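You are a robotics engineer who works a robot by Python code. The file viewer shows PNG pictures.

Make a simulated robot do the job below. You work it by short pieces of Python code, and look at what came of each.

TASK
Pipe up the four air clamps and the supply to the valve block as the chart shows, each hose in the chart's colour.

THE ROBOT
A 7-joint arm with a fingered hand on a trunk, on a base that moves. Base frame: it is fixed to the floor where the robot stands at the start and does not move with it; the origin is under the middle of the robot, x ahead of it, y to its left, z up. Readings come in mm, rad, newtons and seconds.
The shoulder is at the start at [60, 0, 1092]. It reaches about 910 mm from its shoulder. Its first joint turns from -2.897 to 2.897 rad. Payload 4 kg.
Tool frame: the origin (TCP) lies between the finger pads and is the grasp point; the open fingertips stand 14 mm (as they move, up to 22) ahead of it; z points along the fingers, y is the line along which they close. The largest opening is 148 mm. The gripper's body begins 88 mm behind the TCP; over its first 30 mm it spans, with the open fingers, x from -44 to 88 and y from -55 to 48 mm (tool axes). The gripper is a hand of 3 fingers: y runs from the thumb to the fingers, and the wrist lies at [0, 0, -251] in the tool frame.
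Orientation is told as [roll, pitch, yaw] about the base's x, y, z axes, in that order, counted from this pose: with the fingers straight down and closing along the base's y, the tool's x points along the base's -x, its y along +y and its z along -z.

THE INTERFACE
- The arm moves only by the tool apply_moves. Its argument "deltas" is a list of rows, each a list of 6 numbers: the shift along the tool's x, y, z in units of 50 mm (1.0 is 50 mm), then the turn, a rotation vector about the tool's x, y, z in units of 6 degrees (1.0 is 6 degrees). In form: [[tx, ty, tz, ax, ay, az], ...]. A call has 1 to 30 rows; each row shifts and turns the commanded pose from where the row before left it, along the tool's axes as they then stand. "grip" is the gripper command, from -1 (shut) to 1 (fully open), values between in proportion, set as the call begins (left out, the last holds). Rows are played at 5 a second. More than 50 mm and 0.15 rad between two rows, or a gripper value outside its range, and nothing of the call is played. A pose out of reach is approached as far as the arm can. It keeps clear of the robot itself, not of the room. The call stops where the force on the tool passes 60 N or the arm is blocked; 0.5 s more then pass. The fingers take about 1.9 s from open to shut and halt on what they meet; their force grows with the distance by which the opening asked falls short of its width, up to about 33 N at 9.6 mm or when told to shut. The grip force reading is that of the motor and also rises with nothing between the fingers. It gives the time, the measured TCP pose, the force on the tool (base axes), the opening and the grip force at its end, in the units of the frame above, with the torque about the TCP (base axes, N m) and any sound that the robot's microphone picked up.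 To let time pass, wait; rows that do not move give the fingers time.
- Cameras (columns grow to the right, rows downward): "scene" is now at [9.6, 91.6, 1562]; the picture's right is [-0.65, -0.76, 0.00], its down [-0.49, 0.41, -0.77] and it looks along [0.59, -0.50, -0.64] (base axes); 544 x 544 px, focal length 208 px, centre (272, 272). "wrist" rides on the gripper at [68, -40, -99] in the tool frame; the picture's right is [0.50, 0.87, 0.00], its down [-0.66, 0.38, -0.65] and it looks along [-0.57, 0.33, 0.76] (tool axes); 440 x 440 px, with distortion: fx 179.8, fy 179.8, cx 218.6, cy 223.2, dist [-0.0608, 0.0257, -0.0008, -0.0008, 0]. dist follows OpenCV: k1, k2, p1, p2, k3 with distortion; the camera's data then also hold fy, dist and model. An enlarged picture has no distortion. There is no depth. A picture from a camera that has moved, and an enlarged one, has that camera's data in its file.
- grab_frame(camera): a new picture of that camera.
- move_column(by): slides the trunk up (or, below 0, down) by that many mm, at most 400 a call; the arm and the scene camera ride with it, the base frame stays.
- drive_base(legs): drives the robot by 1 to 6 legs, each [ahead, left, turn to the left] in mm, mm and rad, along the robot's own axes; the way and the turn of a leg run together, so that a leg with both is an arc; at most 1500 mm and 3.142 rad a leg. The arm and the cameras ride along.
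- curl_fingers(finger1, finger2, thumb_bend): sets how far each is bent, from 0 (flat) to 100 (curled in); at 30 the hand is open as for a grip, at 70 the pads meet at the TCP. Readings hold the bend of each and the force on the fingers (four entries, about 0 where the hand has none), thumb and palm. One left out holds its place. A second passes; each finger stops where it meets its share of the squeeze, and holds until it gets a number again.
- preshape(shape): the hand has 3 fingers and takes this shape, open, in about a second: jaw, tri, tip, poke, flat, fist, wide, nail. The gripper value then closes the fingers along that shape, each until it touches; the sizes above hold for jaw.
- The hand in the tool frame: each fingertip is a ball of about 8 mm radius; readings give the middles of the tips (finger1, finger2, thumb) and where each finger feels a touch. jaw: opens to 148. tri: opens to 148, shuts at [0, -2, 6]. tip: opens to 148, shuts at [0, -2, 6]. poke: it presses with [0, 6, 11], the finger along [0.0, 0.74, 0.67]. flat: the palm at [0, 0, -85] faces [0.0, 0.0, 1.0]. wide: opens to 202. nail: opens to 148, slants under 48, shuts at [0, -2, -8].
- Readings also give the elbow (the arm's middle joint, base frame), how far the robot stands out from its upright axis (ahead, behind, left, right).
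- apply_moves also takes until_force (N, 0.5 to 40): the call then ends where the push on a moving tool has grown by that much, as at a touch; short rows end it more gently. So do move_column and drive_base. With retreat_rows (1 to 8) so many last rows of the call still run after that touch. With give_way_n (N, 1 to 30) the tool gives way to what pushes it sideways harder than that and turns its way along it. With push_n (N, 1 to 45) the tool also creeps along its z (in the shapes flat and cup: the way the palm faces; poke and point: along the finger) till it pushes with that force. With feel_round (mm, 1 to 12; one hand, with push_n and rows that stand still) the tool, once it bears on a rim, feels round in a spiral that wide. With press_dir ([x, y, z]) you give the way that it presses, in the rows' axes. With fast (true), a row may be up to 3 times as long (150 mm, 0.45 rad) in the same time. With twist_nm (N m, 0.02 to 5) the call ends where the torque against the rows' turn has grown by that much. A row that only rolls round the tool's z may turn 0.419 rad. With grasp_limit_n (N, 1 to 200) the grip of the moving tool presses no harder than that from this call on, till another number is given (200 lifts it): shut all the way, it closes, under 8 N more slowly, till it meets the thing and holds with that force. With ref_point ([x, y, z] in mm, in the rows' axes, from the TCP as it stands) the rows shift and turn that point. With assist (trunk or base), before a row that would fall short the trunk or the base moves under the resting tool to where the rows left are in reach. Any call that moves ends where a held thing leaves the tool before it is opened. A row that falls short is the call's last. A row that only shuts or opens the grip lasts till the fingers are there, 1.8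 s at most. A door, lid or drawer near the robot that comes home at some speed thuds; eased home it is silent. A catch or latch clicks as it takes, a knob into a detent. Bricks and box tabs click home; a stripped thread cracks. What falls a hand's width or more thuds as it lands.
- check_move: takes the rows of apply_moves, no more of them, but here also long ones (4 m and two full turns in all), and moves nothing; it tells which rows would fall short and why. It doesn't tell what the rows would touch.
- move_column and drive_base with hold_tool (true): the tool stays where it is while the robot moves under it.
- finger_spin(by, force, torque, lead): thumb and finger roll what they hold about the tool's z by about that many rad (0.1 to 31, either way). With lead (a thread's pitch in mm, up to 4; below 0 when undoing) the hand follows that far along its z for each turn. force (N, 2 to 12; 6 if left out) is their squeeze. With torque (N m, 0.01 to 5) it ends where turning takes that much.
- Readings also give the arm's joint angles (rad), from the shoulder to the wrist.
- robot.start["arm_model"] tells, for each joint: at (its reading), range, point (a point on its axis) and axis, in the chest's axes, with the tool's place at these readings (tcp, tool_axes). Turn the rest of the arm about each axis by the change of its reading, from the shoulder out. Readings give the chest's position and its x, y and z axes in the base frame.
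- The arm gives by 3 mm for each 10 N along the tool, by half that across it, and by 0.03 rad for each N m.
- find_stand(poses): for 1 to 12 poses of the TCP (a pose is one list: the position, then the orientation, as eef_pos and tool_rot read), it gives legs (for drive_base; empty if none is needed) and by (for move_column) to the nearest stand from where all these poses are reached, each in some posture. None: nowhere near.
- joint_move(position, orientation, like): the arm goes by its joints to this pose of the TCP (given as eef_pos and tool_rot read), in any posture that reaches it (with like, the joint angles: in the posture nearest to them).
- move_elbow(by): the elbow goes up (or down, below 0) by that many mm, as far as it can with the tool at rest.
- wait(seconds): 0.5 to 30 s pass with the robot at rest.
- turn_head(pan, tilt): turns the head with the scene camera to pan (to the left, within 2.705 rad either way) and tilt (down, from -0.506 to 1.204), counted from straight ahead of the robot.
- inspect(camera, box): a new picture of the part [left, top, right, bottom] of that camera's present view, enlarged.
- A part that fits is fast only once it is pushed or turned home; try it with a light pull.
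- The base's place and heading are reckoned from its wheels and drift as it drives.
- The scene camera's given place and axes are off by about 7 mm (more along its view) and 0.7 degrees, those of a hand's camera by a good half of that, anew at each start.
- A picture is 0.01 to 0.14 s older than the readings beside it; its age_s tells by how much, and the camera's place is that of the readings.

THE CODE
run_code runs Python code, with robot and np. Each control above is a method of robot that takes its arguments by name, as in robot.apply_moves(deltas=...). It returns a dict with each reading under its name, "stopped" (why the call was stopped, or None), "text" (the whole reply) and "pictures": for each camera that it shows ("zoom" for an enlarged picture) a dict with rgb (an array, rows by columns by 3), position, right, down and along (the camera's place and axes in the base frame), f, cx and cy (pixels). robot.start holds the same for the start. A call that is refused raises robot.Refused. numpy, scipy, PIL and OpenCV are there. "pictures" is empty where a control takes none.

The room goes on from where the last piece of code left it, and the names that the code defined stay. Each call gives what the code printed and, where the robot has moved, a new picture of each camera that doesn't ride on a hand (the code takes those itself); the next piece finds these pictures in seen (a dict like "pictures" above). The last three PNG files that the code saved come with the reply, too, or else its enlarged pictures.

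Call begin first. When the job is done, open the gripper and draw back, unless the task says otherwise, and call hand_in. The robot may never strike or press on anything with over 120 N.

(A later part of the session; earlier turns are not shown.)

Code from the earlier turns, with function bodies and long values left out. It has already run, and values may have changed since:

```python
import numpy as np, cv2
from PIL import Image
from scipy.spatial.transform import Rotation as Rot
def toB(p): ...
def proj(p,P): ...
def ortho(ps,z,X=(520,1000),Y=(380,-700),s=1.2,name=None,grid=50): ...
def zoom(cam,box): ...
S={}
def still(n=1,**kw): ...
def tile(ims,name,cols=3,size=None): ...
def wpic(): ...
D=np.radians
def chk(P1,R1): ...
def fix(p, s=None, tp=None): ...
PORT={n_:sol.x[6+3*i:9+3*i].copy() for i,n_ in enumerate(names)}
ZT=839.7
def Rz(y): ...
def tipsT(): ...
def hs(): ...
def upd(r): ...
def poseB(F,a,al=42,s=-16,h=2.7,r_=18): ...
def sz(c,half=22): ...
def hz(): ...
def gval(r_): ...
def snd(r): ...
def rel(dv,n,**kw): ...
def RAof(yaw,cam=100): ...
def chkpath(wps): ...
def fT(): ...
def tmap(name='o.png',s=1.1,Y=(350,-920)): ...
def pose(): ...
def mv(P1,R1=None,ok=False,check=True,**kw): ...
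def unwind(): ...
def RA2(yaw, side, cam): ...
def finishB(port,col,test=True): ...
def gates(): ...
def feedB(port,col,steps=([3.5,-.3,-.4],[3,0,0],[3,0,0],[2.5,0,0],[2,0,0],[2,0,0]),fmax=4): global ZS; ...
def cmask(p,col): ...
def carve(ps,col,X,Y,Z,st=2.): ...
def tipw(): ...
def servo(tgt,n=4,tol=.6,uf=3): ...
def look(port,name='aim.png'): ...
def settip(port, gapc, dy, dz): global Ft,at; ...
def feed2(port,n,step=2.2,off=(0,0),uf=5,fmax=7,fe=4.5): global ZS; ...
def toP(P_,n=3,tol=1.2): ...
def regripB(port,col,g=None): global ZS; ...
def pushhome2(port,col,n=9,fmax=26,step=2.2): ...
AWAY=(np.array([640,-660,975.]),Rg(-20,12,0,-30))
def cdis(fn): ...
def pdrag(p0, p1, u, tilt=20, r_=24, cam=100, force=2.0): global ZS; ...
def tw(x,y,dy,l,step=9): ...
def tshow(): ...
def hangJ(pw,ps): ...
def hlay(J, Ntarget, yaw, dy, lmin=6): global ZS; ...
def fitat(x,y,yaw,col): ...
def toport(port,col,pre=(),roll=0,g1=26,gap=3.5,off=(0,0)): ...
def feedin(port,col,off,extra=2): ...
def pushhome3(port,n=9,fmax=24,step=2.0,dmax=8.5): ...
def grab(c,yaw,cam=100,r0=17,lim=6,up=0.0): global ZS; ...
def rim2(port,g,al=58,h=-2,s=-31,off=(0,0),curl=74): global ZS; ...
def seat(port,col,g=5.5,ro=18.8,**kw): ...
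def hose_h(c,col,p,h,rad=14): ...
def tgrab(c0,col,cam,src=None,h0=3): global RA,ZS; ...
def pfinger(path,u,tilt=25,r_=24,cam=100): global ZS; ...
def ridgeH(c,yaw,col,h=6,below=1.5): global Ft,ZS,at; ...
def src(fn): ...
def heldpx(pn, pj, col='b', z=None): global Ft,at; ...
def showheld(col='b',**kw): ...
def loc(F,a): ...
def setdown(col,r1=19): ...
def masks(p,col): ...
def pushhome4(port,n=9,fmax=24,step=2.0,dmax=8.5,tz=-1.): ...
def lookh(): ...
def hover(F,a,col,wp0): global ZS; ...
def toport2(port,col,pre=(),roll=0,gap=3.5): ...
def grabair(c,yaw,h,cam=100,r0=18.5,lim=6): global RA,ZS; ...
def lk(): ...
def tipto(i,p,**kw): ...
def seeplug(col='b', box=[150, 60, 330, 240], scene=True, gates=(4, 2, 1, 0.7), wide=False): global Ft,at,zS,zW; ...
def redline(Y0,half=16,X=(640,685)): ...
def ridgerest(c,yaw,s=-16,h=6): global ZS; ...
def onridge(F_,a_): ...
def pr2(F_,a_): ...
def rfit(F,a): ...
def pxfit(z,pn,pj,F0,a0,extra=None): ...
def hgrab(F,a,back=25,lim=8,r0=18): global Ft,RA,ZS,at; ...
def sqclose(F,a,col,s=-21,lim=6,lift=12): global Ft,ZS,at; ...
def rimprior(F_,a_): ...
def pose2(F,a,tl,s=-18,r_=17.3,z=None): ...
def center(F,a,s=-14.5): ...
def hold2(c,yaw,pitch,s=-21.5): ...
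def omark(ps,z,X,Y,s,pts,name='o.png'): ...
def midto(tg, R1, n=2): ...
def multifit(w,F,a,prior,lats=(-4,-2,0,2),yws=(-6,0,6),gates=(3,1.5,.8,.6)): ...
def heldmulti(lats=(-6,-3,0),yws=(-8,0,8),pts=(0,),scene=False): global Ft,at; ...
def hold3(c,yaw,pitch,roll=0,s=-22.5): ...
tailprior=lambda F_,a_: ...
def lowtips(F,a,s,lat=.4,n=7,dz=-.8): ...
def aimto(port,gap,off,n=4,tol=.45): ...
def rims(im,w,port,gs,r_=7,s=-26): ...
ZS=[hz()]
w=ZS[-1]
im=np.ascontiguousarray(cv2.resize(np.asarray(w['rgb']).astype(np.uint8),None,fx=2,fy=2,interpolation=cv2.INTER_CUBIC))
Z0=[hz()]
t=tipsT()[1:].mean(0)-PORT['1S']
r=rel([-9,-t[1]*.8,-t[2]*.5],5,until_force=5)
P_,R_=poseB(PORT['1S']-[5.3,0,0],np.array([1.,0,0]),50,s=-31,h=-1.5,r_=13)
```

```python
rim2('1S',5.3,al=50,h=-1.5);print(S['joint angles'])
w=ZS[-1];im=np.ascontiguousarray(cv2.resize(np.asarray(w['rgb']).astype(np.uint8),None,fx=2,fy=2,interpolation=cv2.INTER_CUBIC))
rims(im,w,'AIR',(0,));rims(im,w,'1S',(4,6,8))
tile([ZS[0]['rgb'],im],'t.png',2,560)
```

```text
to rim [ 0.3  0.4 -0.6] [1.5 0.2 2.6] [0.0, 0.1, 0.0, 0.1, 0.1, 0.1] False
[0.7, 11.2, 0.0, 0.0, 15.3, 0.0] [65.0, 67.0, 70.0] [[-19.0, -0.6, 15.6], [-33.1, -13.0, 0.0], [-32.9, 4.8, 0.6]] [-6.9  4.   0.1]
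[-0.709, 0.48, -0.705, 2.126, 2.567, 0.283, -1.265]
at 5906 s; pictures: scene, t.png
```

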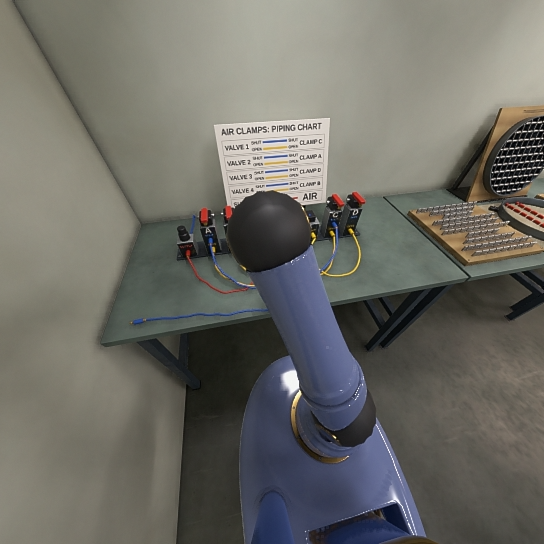

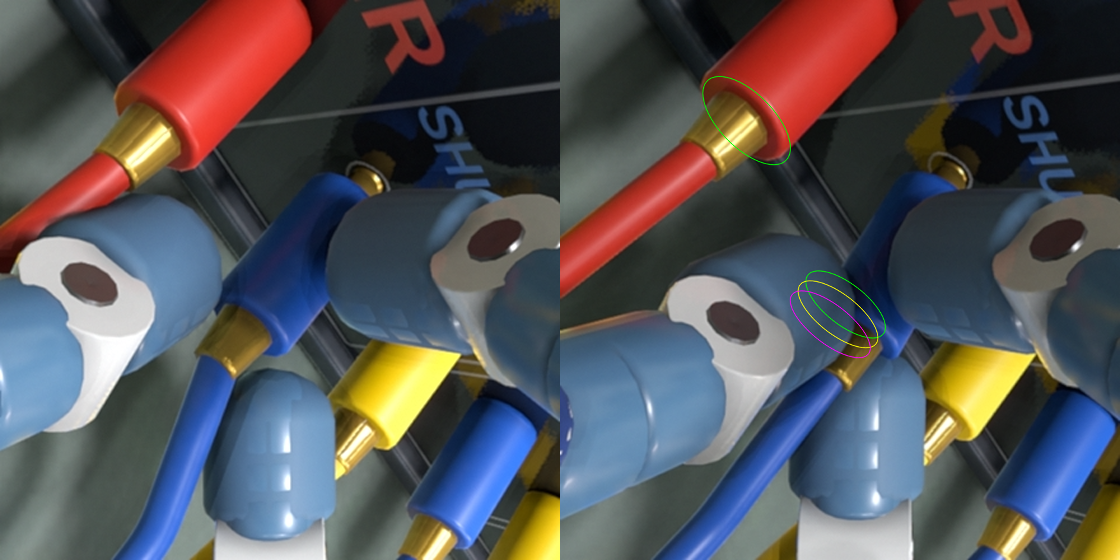

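```python
def rimview(port,ref,name='o.png'):
    w=hz();im=np.ascontiguousarray(cv2.resize(np.asarray(w['rgb']).astype(np.uint8),None,fx=2,fy=2,interpolation=cv2.INTER_CUBIC))
    if ref: rims(im,w,ref,(0,))
    rims(im,w,port,(0,3,6));Image.fromarray(im[60:760,100:800]).save(name)
for i in range(4):
    tp=tipsT()[1:].mean(0)-PORT['1S']
    if tp[1]>-.9: break
    r=rel([0,min(-tp[1]*.6,1.4),np.clip((-1.2-tp[2])*.4,-.6,.6)],2,until_force=6);still(1);print((tipsT()-PORT['1S']).round(1).tolist(),fT(),S['finger forces'],snd(r))
rimview('1S','AIR')
```

```text
[[-24.3, -0.5, 15.6], [-38.4, -12.9, 0.0], [-38.1, 4.9, 0.6]] [-7.2  2.7  0.3] [0.7, 11.4, 0.1, 0.0, 14.7, 0.0] []
[[-24.2, -0.2, 15.2], [-37.4, -12.7, -0.4], [-38.0, 5.3, 0.2]] [-6.7  0.7  0. ] [0.9, 12.1, 0.0, 0.0, 14.4, 0.0] []
[[-23.1, 2.0, 13.8], [-36.3, -10.5, -1.8], [-37.3, 7.0, -0.9]] [-8.3  0.3  0.5] [1.1, 12.9, 0.0, 0.0, 13.6, 0.0] []
[[-22.4, 1.2, 13.8], [-36.5, -10.5, -1.5], [-37.5, 7.1, -0.6]] [-7.9 -0.6  1.3] [1.1, 13.2, 0.0, 0.0, 13.3, 0.0] []
at 5909 s; pictures: scene, o.png
```

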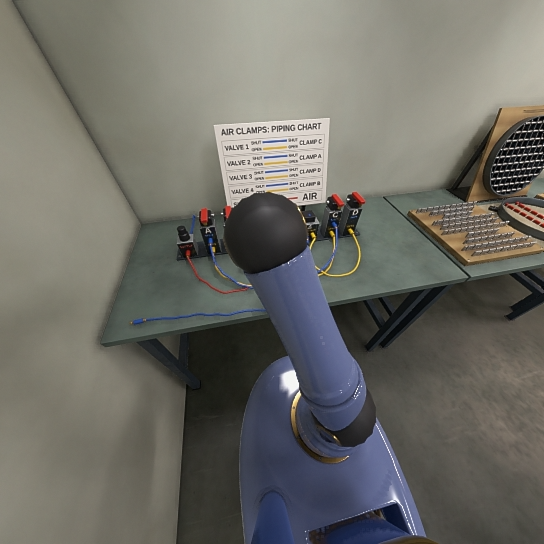

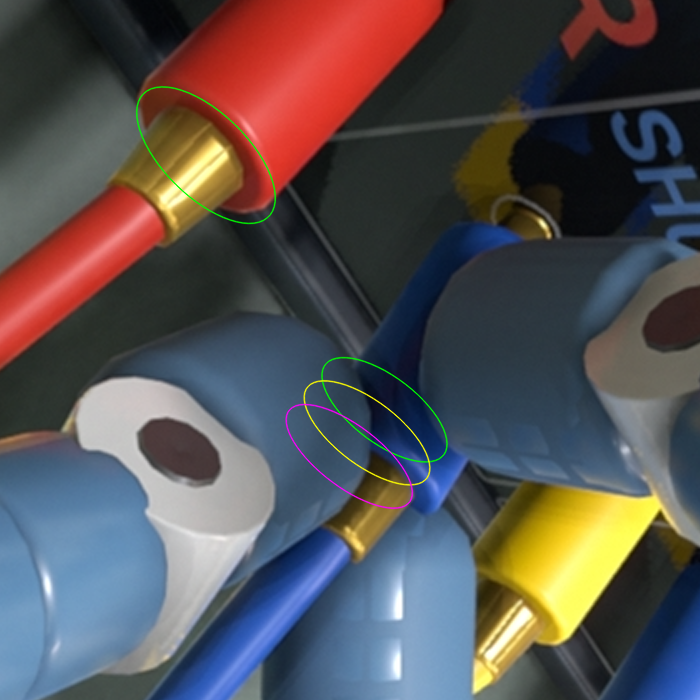

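```python
ZS=[hz()];ok=pushhome4('1S',n=10,fmax=32,step=1.4,dmax=9,tz=-2.);print(ok);rimview('1S','AIR')
```

```text
[ 0.3  0.2 -0.1] [-37.2  -1.8  -1.5] [-10.2  -1.    0.8] [1.2, 13.6, 0.1, 0.1, 13.9, 0.0] []
[ 0.3  1.5 -0.6] [-37.2  -0.5  -2. ] [-11.9   0.9  -0.2] [1.1, 13.6, 0.0, 0.1, 15.5, 0.0] []
[1.7 0.6 1.1] [-36.1  -1.2  -0.4] [-15.4   1.2  -0.1] [1.0, 14.0, 0.0, 0.1, 16.9, 0.0] []
[3.  2.2 0.8] [-34.8   0.4  -0.7] [-16.1   0.6   0.7] [1.4, 14.3, 0.0, 0.0, 16.4, 0.0] []
[5.7 1.6 0.9] [-32.   -0.3  -0.6] [-14.1   1.    1.6] [2.3, 13.2, 0.0, 0.1, 15.8, 0.0] []
[ 6.5  1.4 -0.8] [-31.3  -0.4  -2.3] [-12.4   0.6   2.6] [2.8, 13.4, 0.0, 0.1, 14.8, 0.0] ['heard: snap']
True
at 5915 s; pictures: scene, t.png, o.png
```

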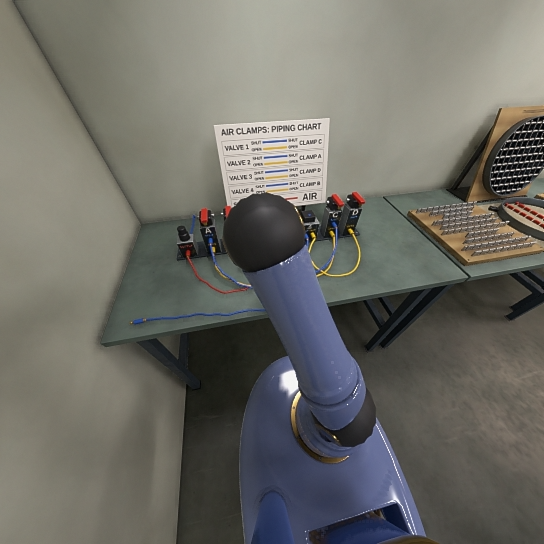

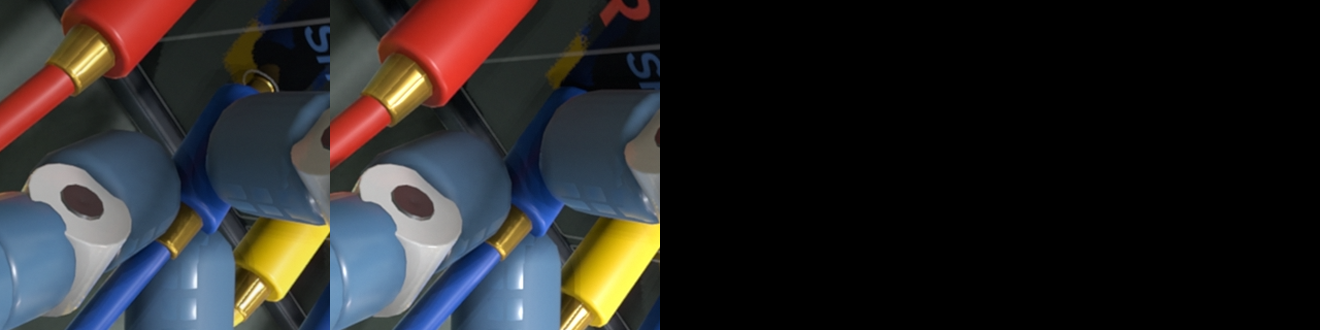

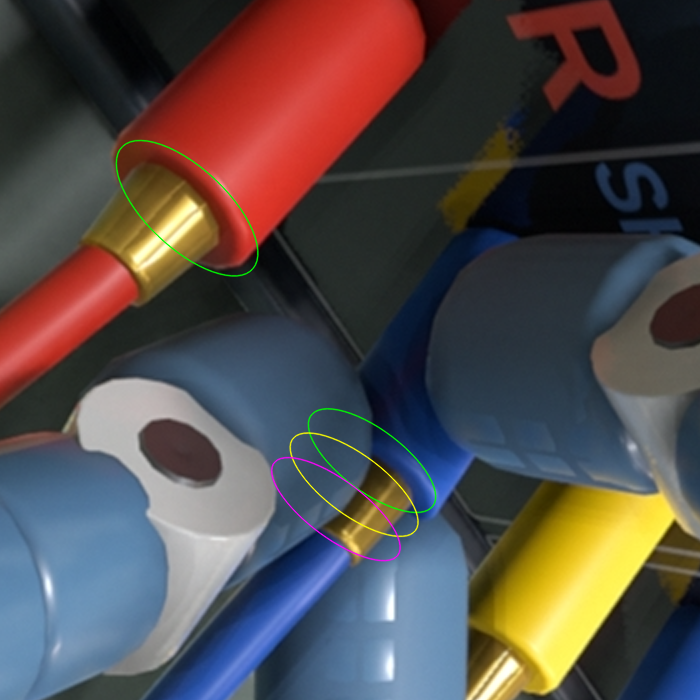

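```python
def pulltest(n=7,lim=4.):
    P0=pose()[0].copy();out=[]
    for i in range(n):
        rel([-1.3 if fT()[0]<-3 else -.9,0,0],1);still(2);out.append((round(float(pose()[0][0]-P0[0]),1),float(fT()[0]),S['finger forces'][1]))
        if fT()[0]>lim or S['finger forces'][1]<2: break
    print('pull',out);rel([max(fT()[0],0)*.3,0,0],1)
pulltest(9)
print('gap',finishB('1S','b',test=False))
```

```text
pull [(-0.1, -11.1, 12.8), (-0.2, -7.6, 12.2), (-0.4, -5.2, 12.1), (-2.6, -3.7, 12.2), (-2.8, -2.1, 11.5), (-2.6, 1.8, 11.2), (-2.8, 2.8, 11.3), (-2.2, 6.7, 10.8)]
gap -0.4 off [-0.9 -0.3] axis [ 0.999 -0.032 -0.005] [99] 0.152
back None [ 0.4  0.7 -0.5]
gap -0.43297032824511916
at 5929 s; pictures: scene, aim.png
```

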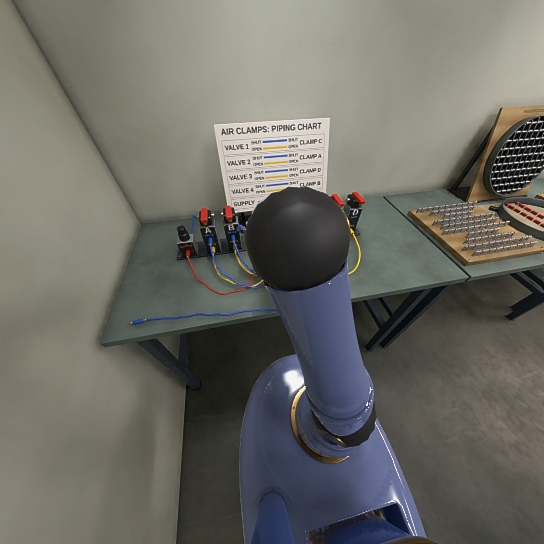

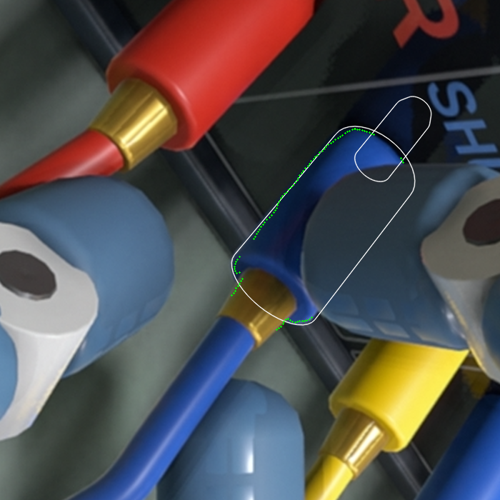

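```python
unwind(); mv(*AWAY); zs=tmap(Y=(350,-1000),s=1.0); print(S['joint angles'])
```

```text
jm [0.54 0.03 0.06 1.79 0.09 1.18 0.54] [0.148, 0.028, -0.342, 1.784, 0.099, 1.18, 0.532] None
[0.595, 0.609, -0.469, 1.222, 0.408, 1.213, 0.309]
at 5938 s; pictures: scene, o.png
```

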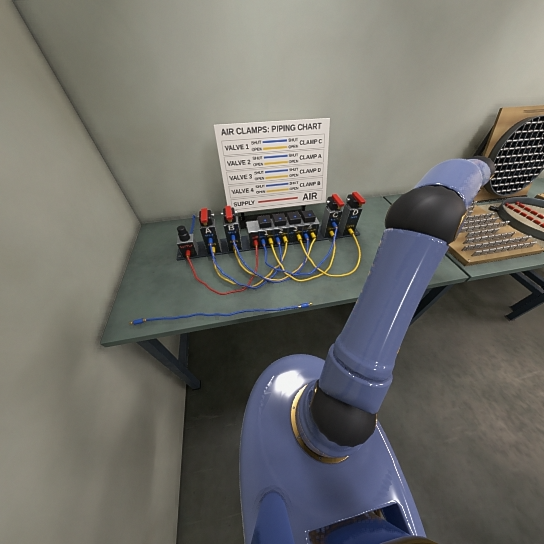

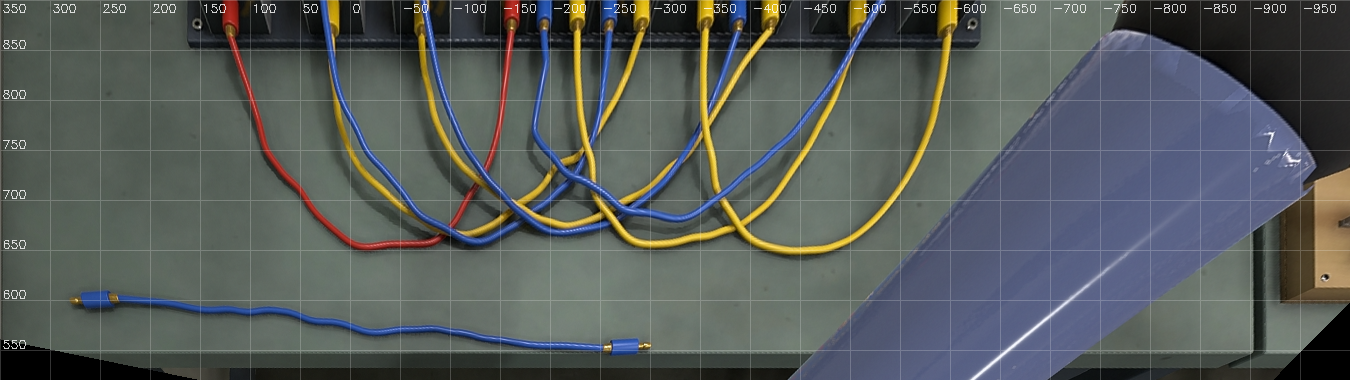

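```python
z2=sz(np.array([565,-210,ZT]),36); ortho([z2],ZT+4,(520,680),(-60,-340),4,'o.png')
```

```text
at 5938 s; pictures: o.png
```

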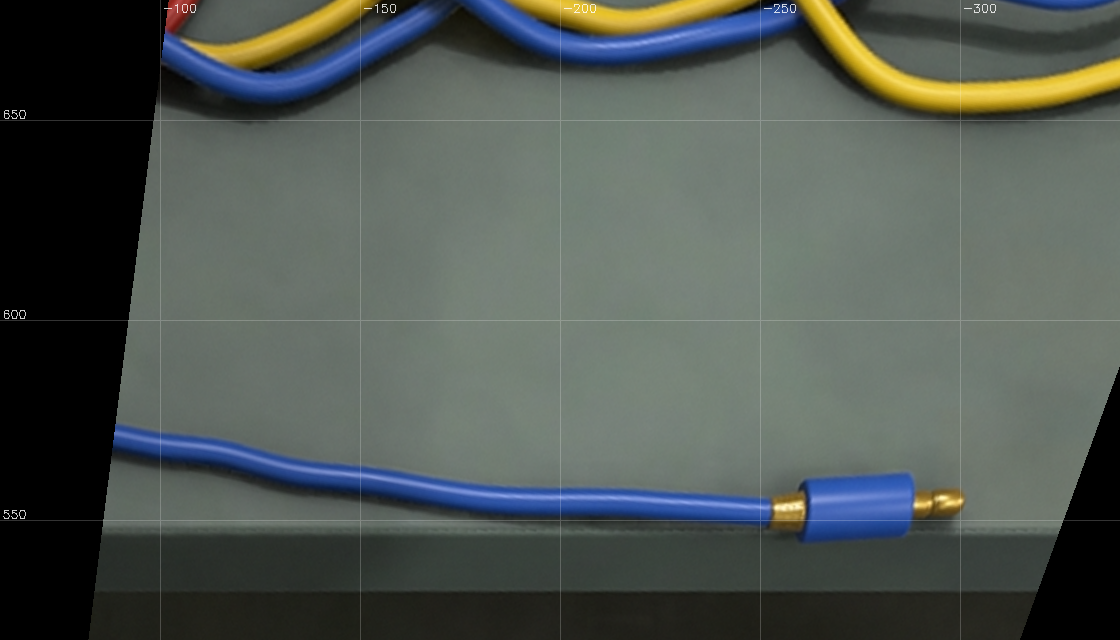

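```python
u=np.array([0,1.,0]);RA=RA2(np.degrees(np.arctan2(u[1],u[0]))-90,-1,100);RA=Rot.from_rotvec(np.cross(u,[0,0,1.])*D(22)).as_matrix()@RA
still(1,grip=gval(24),grasp_limit_n=200);T=np.array(S['fingertips'])@RA.T;i=T[:,2].argmin();pt=lambda p,h:np.r_[p[:2],ZT+h]-T[i]
p0=np.array([551.,-212]);print(chkpath([([620,-400,985],RAof(90,100)),(pt(p0,70),RA),(pt(p0,10),RA),(pt(p0+[50,0],10),RA)]))
mv([620,-400,985],RAof(90,100));mv(pt(p0,70),RA);mv(pt(p0,34),RA);still(1)
w2=fix(zoom('wrist',[130,100,330,300]));omark([w2],ZT+3,(520,610),(-140,-310),6,[(t,(255,255,0)) for t in tipsT()]);print(tipsT().round(1),i)
```

```text
every row is in reach
[[ 570.6 -178.2  886.7]
 [ 549.5 -211.7  872.4]
 [ 528.8 -178.5  886.3]] 1
at 5945 s; pictures: scene, o.png
```

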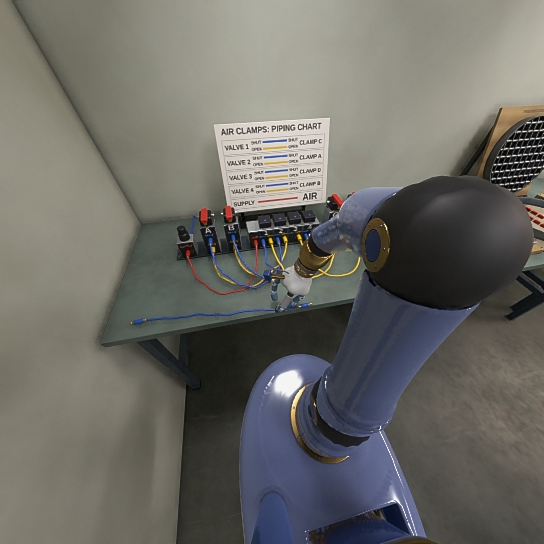

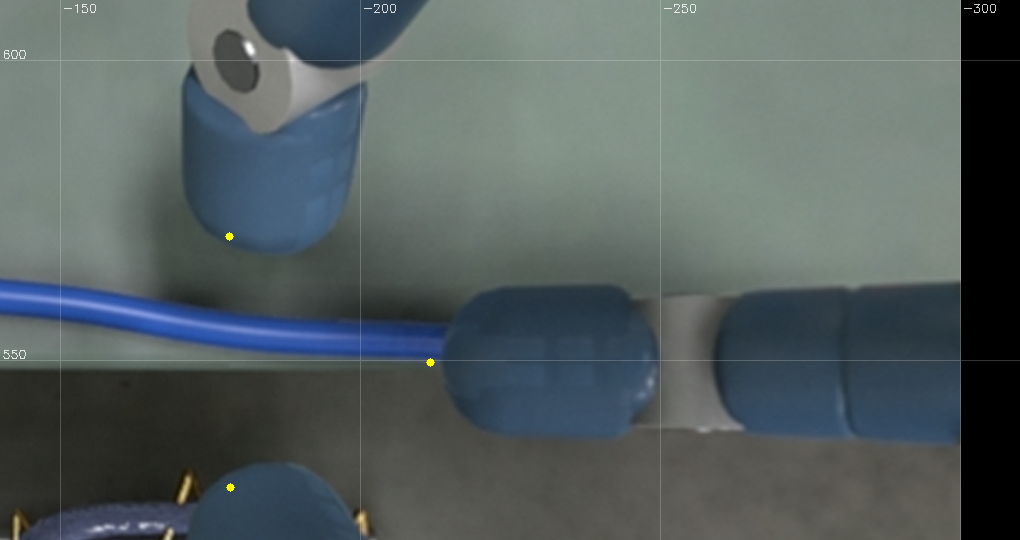

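```python
p0=np.array([550.5,-200]);e=p0-tipsT()[i][:2];rel(np.r_[e,-9],4);still(1);e=p0-tipsT()[i][:2];rel(np.r_[e*.7,-2],2);ZS=[wpic()]
r=rel([0,0,-12],8,until_force=1.8);t=tipsT()[i];print('down',t.round(1),round(t[2]-ZT,1),S['finger forces'],fT(),r['stopped']);ZS.append(wpic())
if t[2]-ZT<16.5:
    for k in range(3): rel([15,0,-.3],5,until_force=6);ZS.append(wpic());print(tipsT()[i].round(1),S['finger forces'],fT())
    rel([0,0,35],4);ZS.append(wpic())
tile([z_['rgb'] for z_ in ZS],'t.png',3,400)
```

```text
down [ 551.7 -199.4  852.1] 12.4 [0.1, 0.0, 0.1, 0.0, 0.1, 0.0] [1.1 0.  0.7] stopped in row 7: the force on the tool changed by as much as was asked; the commanded pose now lies on the row's line, as far along as the tool got
[ 566.6 -200.6  854.2] [0.1, 0.0, 0.1, 0.0, 0.0, 0.1] [-0.5 -1.5  2. ]
[ 580.4 -199.   853.4] [0.1, 0.0, 0.0, 0.0, 0.0, 0.0] [-2.1 -1.   3.3]
[ 598.4 -200.9  851.3] [0.1, 0.0, 0.0, 0.0, 0.0, 0.1] [-1.3  0.8  1.4]
at 5955 s; pictures: scene, t.png
```

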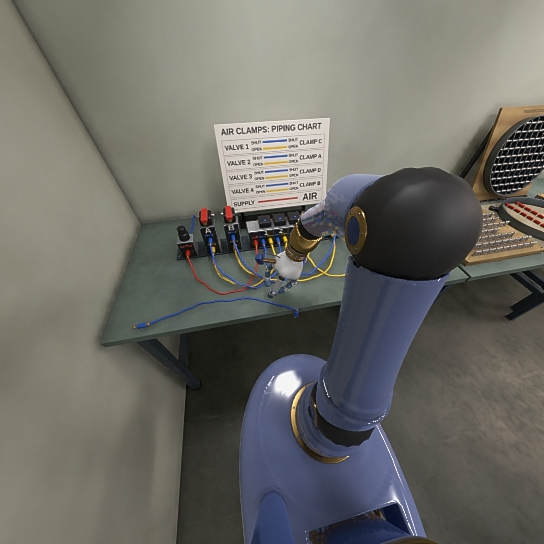

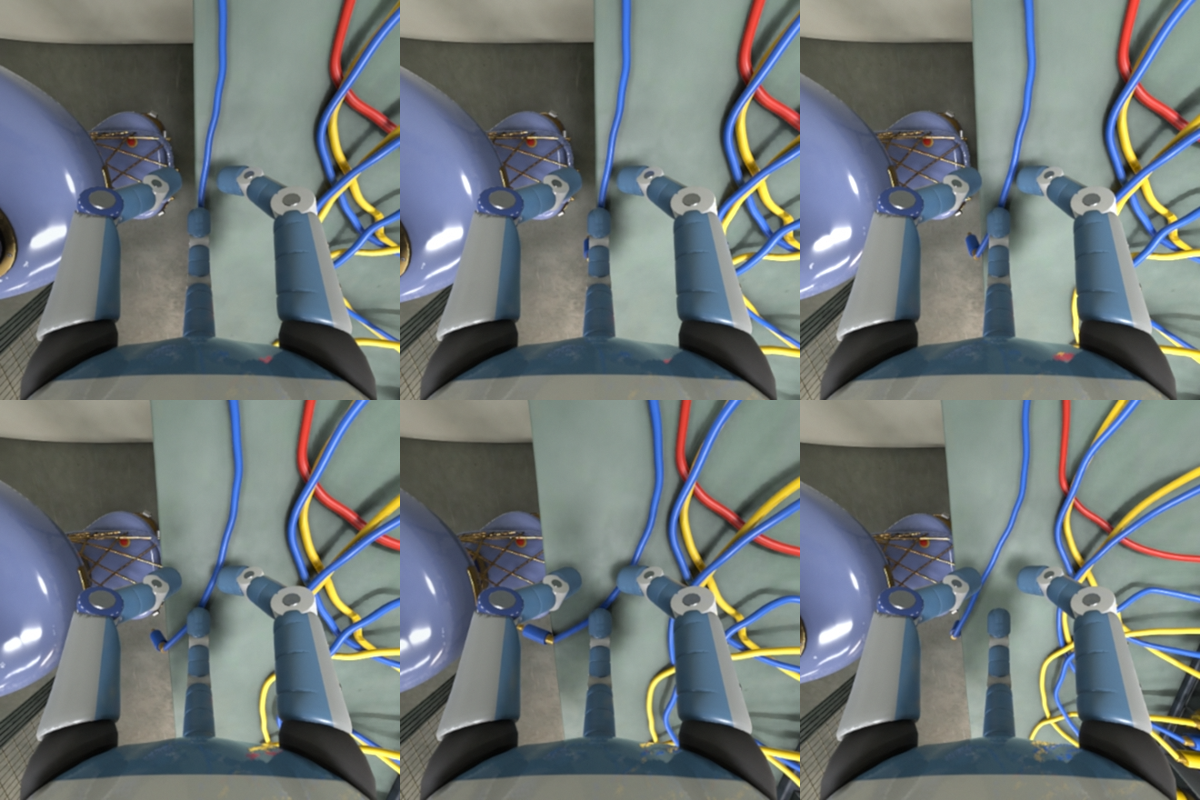

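```python
z2=sz(np.array([575,-150,ZT]),45); ortho([z2],ZT+3,(490,680),(20,-320),3.5,'o.png')
w2=fix(zoom('wrist',[100,60,340,300]));omark([w2],ZT+3,(520,660),(-60,-280),4,[(t,(255,255,0)) for t in tipsT()],'t.png');print(tipsT().round(1))
```

```text
[[ 618.  -165.9  901.5]
 [ 597.4 -199.1  887.7]
 [ 576.3 -166.2  901. ]]
at 5956 s; pictures: o.png, t.png
```

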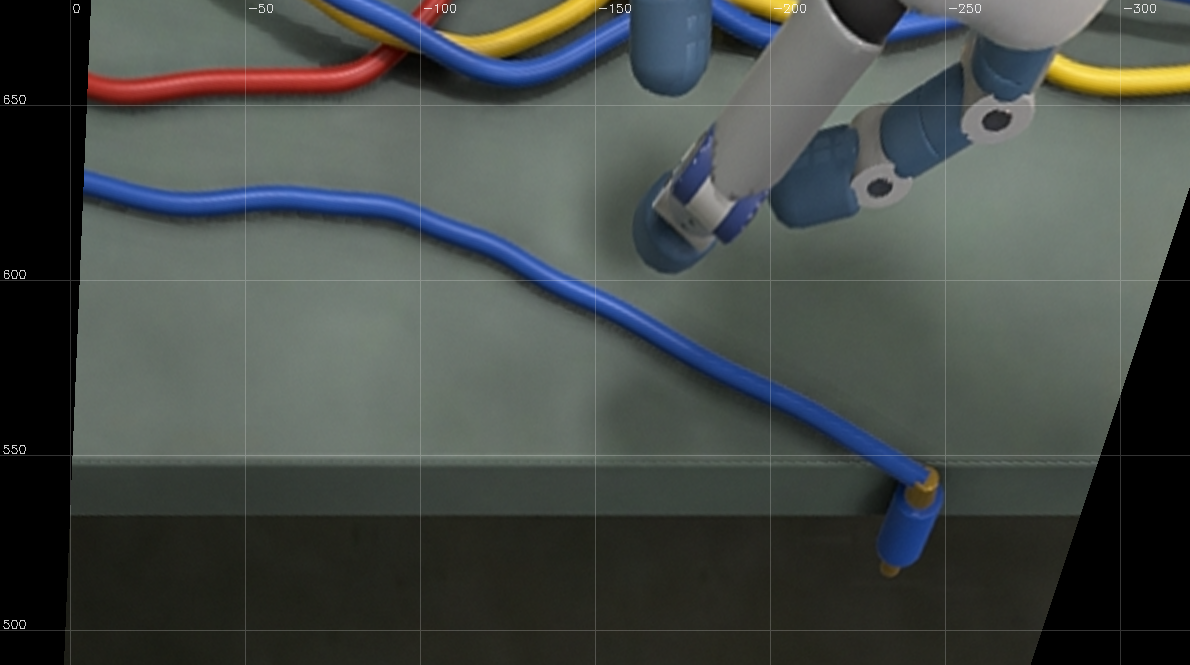

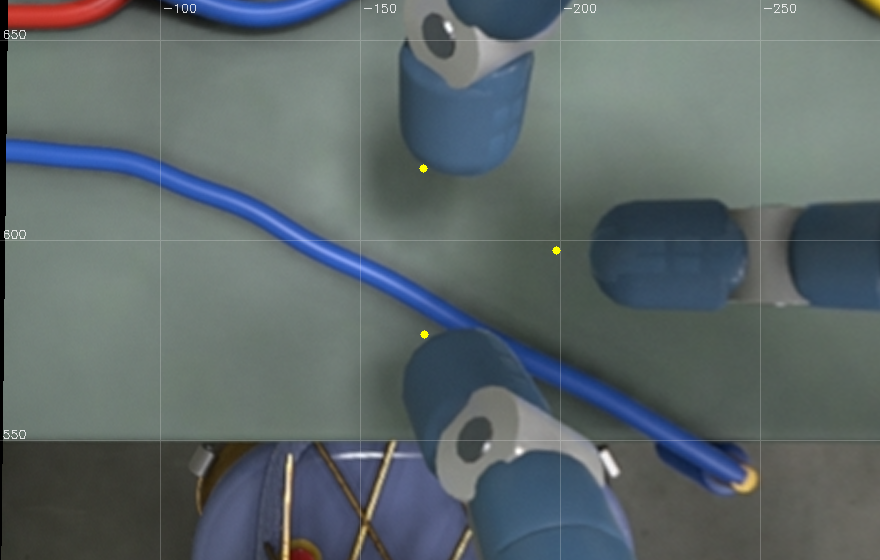

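```python
rel([10,0,45],5);c=tgrab((573,-184),'b',100,src=z2,h0=3)
tile([z_['rgb'] for z_ in ZS]+[wpic()['rgb']],'t.png',3,440)
```

```text
[(3, 0.9), (5, 0.2), (7, 0.5), (9, 1.2), (11, 1.8), (13, 2.5), (16, 3.4), (20, 4.5)]
hose [ 573.8 -184.5] 60.6 height 5
down [0.7 0.7 0.2] [[14.9, 6.5, 14.4], None, [0.7, -17.5, 13.7]] [ 0.4 -0.2  3.2]
[70.0, 70.0, 70.0] [0.1, 0.1, 0.0, 0.1, 0.1, 0.0] [-1.7 -0.9  7. ] [ 0.8 -1.1  1.1]
at 5968 s; pictures: scene, t.png
```

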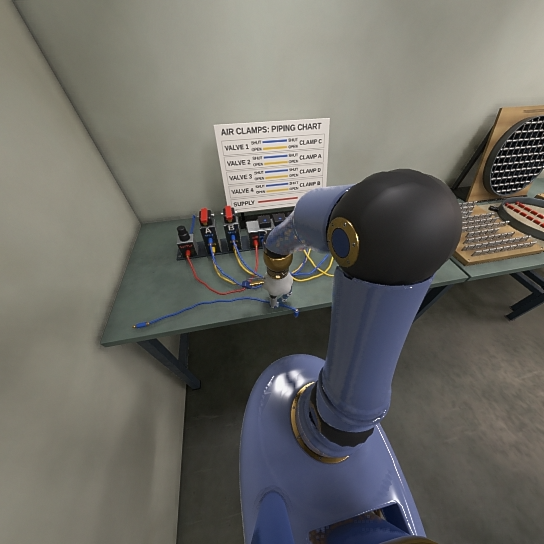

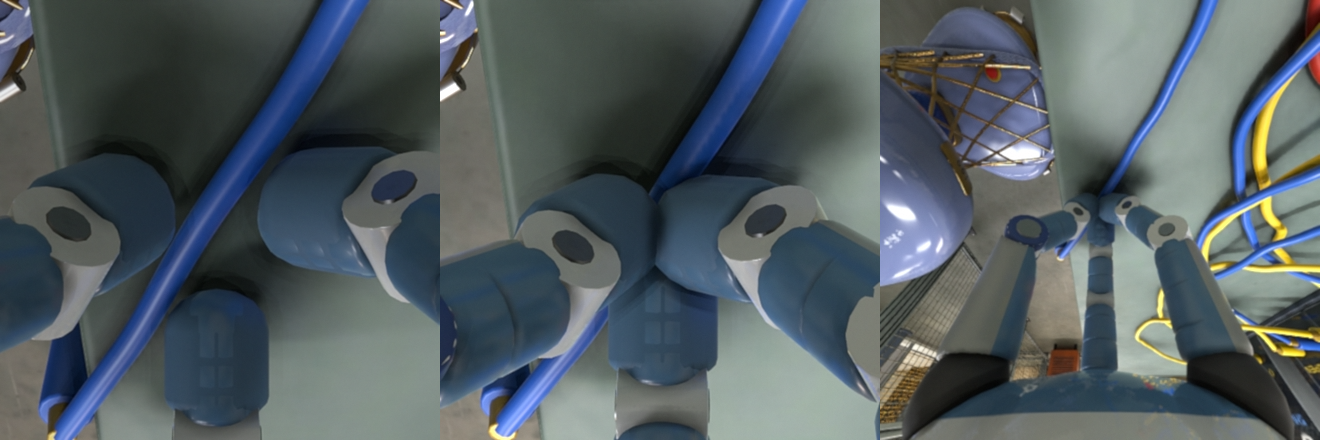

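```python
ZS=[]
for k in range(4):
    fz=fT()[2];r=rel([11,12,np.clip((fz-5)*.15,-.8,.8)],5,until_force=8);still(1);ZS.append(wpic());print(pose()[0].round(1),fT(),S['finger forces'],r['stopped'] is not None)
tile([z_['rgb'][100:400,40:340] for z_ in ZS],'t.png',4,330)
```

```text
[ 588.4 -173.1  856.1] [-3.3 -2.6  7.1] [0.0, 0.0, 0.0, 0.0, 0.0, 0.0] False
[ 599.7 -162.8  856.5] [-0.4 -1.3  3.3] [0.0, 0.0, 0.0, 0.0, 0.0, 0.0] False
[ 609.7 -149.9  856.9] [-2.9 -2.   3.9] [0.0, 0.0, 0.1, 0.0, 0.1, 0.0] False
[ 622.7 -137.4  856.7] [-1.  -2.4  3.8] [0.1, 0.0, 0.0, 0.0, 0.0, 0.0] False
at 5975 s; pictures: scene, t.png
```

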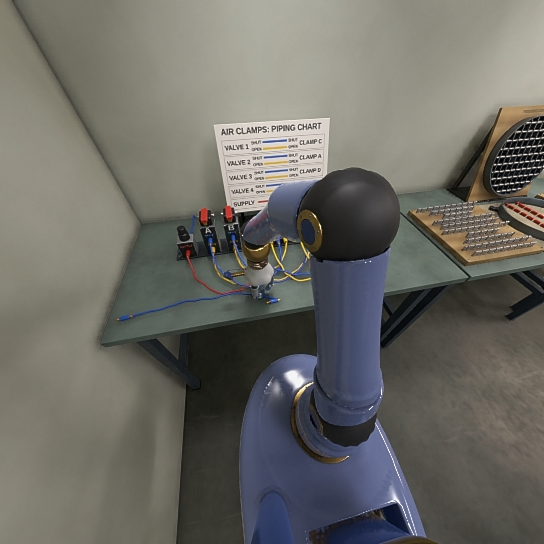

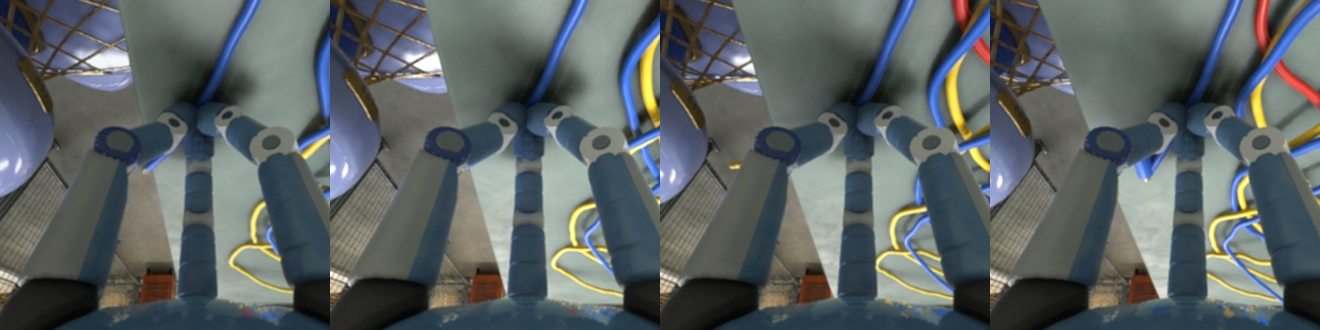

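```python
z2=sz(np.array([590,-150,ZT]),40); ortho([z2],ZT+5,(530,700),(0,-280),4,'o.png')
```

```text
at 5975 s; pictures: o.png
```

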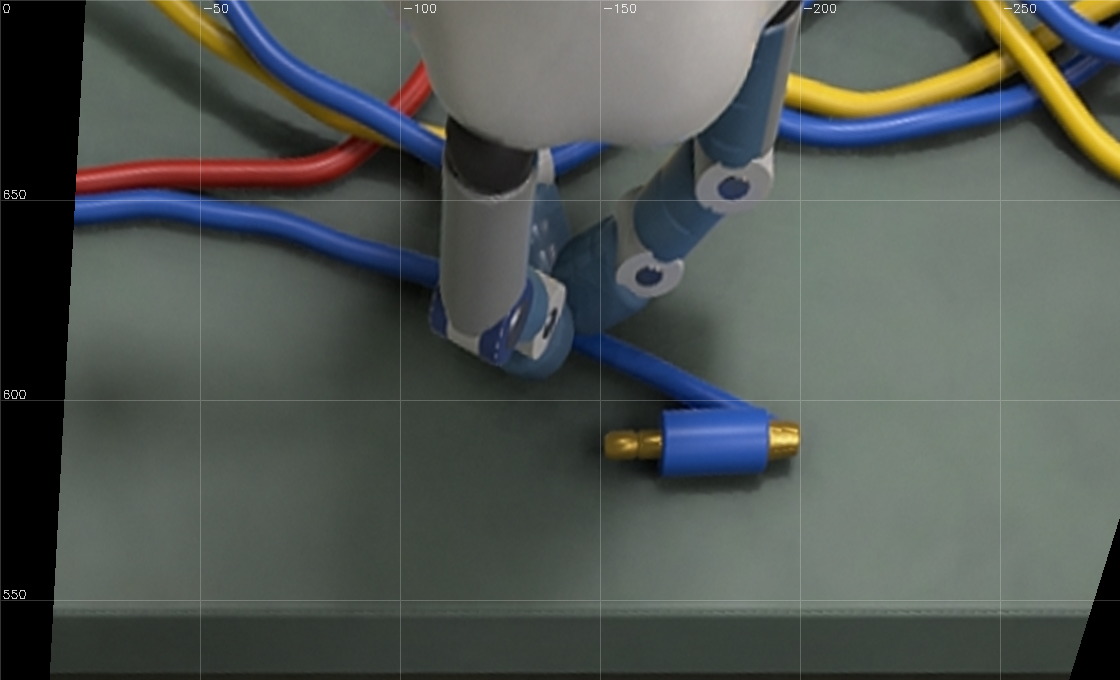

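```python
ZS=[];dy=0
def slide(x,y,dy,f=2.5):
    P=pose()[0];fz=fT()[2];z=P[2]+np.clip((fz-f)*.15,-.8,.8)-.3*fz
    r=mv([x,y,z],Rz(D(dy))@RA,step=7,until_force=8);still(1);ZS.append(wpic());print(pose()[0].round(1),fT(),S['bend'],r['stopped'] is not None)
for x,y,dy in [(618,-160,10),(614,-195,20),(612,-240,28),(610,-290,30),(610,-340,30),(610,-385,30)]: slide(x,y,dy)
tile([z_['rgb'][60:400,40:380] for z_ in ZS],'t.png',3,330)
```

```text
[ 618.1 -159.1  857.1] [0.4 3.4 6.7] [70.0, 71.0, 70.0] False
[ 613.2 -194.5  857.5] [-0.4  4.   9.5] [70.0, 71.0, 70.0] False
[ 612.2 -237.5  855.9] [-0.2  7.2 14.5] [70.0, 71.0, 70.0] False
STOP stopped in row 8: the force on the tool changed by as much as was asked; the commanded pose now lies on the row's line, as far along as the tool got
[ 611.5 -289.1  857.3] [-0.6 -1.8  1.9] [70.0, 71.0, 70.0] True
[ 609.7 -341.1  857. ] [-0.2  3.2  7.4] [70.0, 71.0, 70.0] False
[ 610.3 -383.4  856.3] [-0.1  4.2  9.8] [70.0, 71.0, 70.0] False
at 5991 s; pictures: scene, t.png
```

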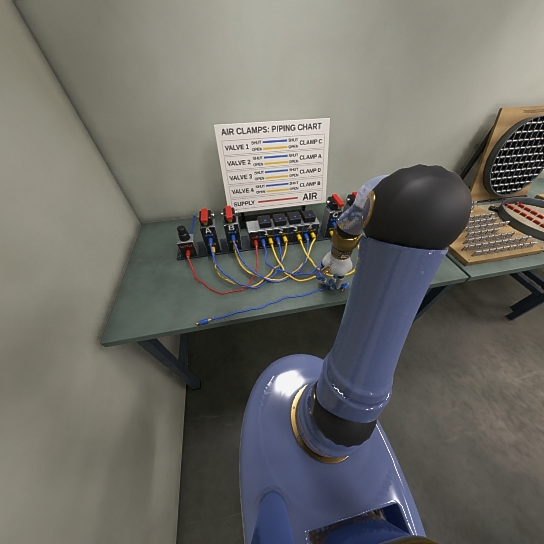

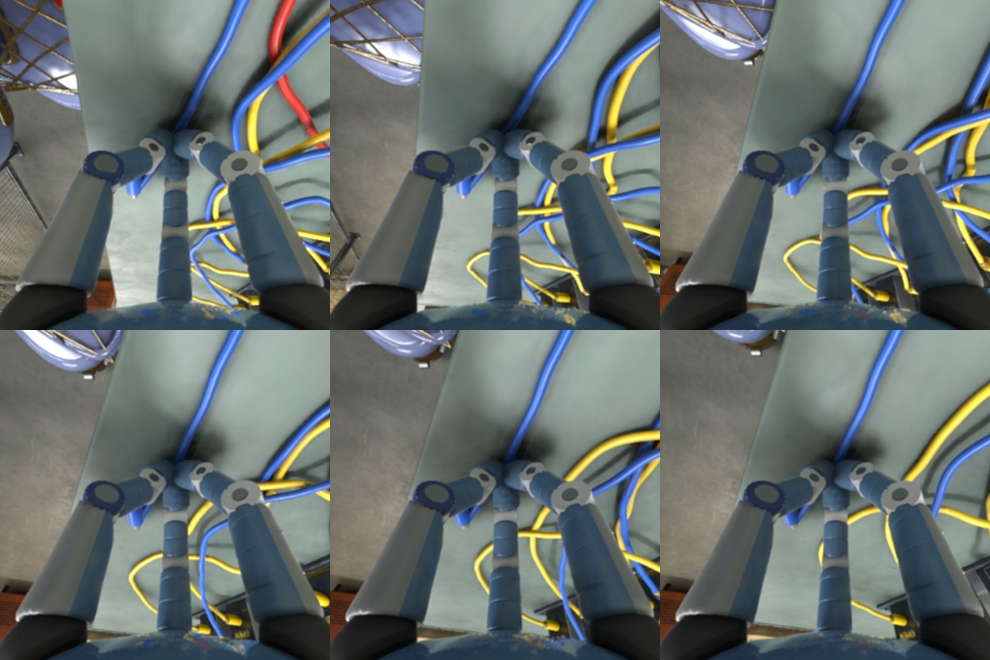

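```python
z2=sz(np.array([590,-60,ZT]),60); ortho([z2],ZT+5,(530,700),(140,-340),2.6,'o.png')
```

```text
at 5991 s; pictures: o.png
```

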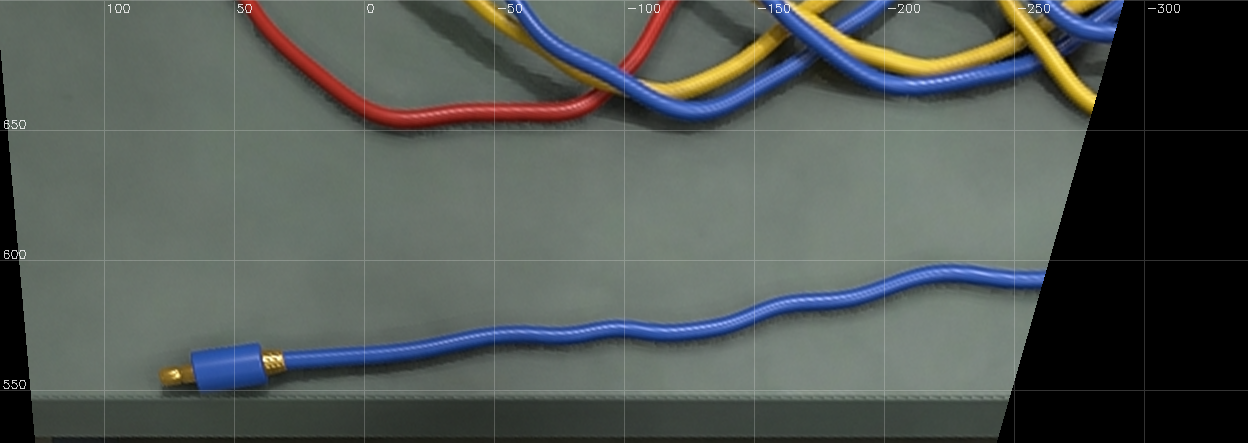

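```python
def slide(x,y,dy,f=3.5):
    P=pose()[0];fz=fT()[2];z=P[2]-.15*f+np.clip((fz-f)*.1,-.5,.8)
    r=mv([x,y,z],Rz(D(dy))@RA,step=7,ang=.03,until_force=9);still(1);ZS.append(wpic());print(pose()[0].round(1),fT(),S['bend'],r['stopped'] is not None)
ZS=[]
slide(606,-400,18);slide(604,-420,8)
z2=sz(np.array([590,-100,ZT]),60); ortho([z2],ZT+5,(530,700),(100,-380),2.6,'o.png')
```

```text
[ 605.5 -398.7  855.9] [0.5 2.4 8.5] [70.0, 71.0, 70.0] False
[ 604.2 -421.8  857. ] [ 0.7  3.5 10.1] [70.0, 71.0, 70.0] False
at 5996 s; pictures: scene, o.png
```

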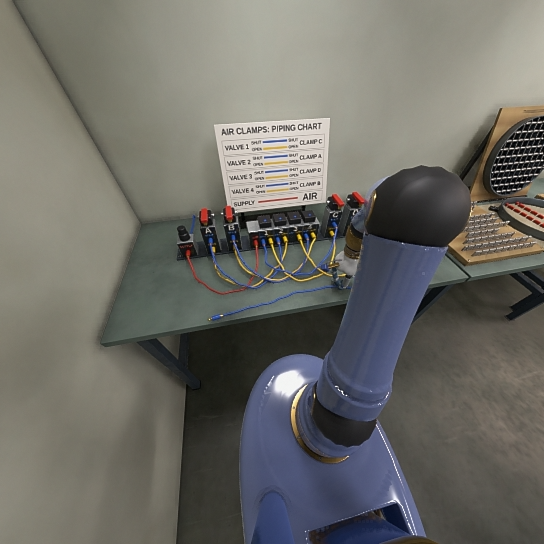

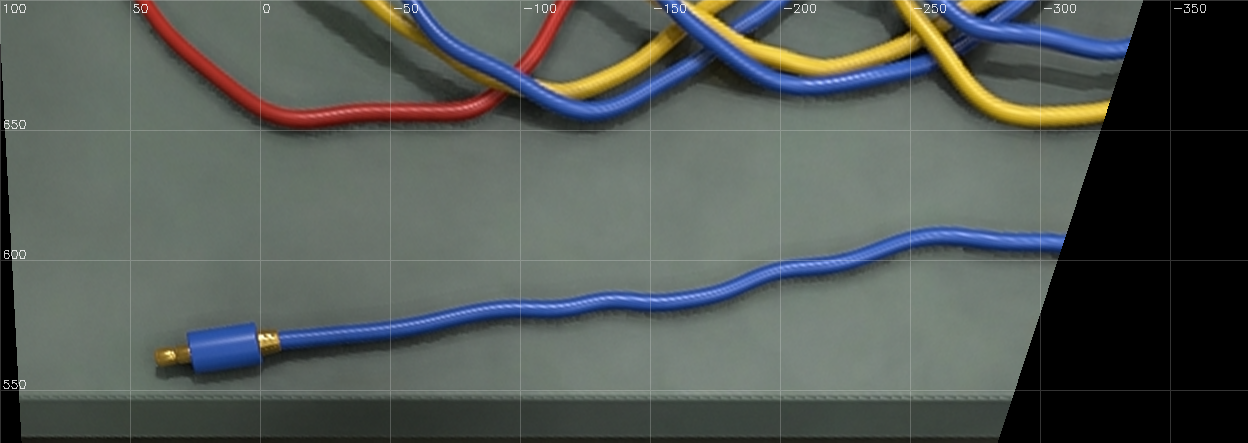

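```python
slide(608,-435,25);slide(608,-445,38);ZS=[]
tw(608,-445,38,20,4);tw(608,-447,38,50,5);tw(608,-450,38,80,5);still(2)
zW=fix(zoom('wrist',[90,160,310,380]));zS=sz(np.array([612,-490,ZT+50]),36)
tile([zW['rgb'],zS['rgb']],'t.png',2,544); print(fT(),S['finger forces'],S['bend'])
```

```text
[ 606.3 -434.3  856.2] [-2.   4.8  9.6] [70.0, 71.0, 70.0] False
[ 609.8 -445.   857.8] [-1.8  3.3  9.8] [70.0, 71.0, 70.0] False
[ 608 -445   38   20] [ 0.5 -0.3  0.4] 5.9
[ 608 -447   38   50] [0.5 0.7 0.4] 6.1
[ 608 -450   38   80] [-0.   1.3  0.6] 5.2
[-1.2  0.1 -0.6] [0.0, 0.0, 0.0, 0.0, 0.0, 0.0] [71.0, 71.0, 70.0]
at 6007 s; pictures: scene, t.png
```

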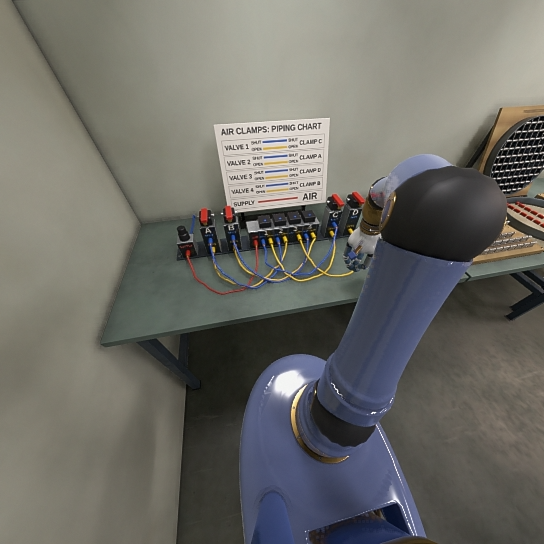

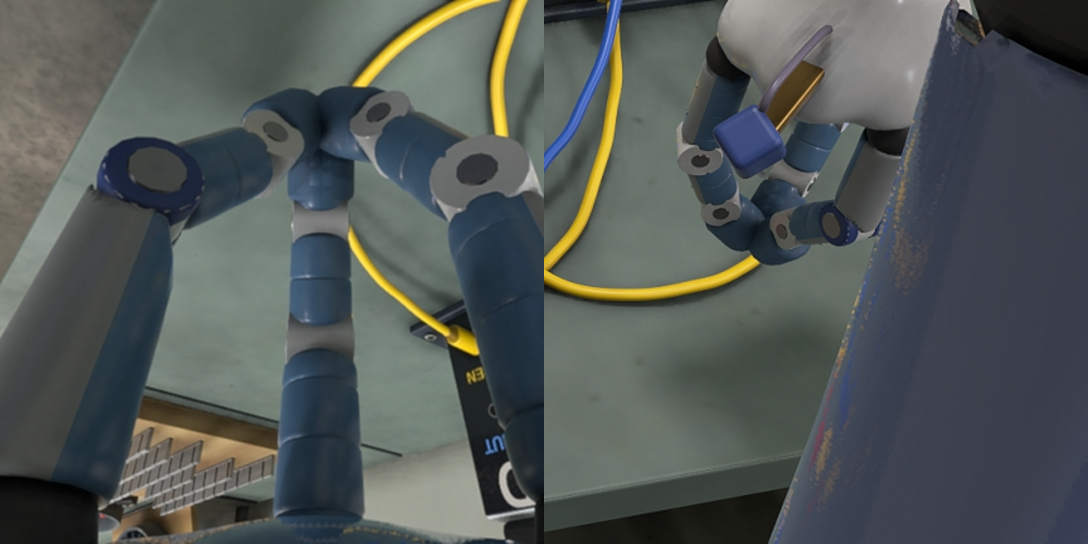

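```python
tile([z_['rgb'] for z_ in ZS],'t.png',3,440)
zz=zoom('scene',[120,320,440,544]);Image.fromarray(zz['rgb']).resize((1100,int(1100*zz['rgb'].shape[0]/zz['rgb'].shape[1]))).save('o.png');print(zz['rgb'].shape)
```

```text
(544, 544, 3)
at 6007 s; pictures: t.png, o.png
```

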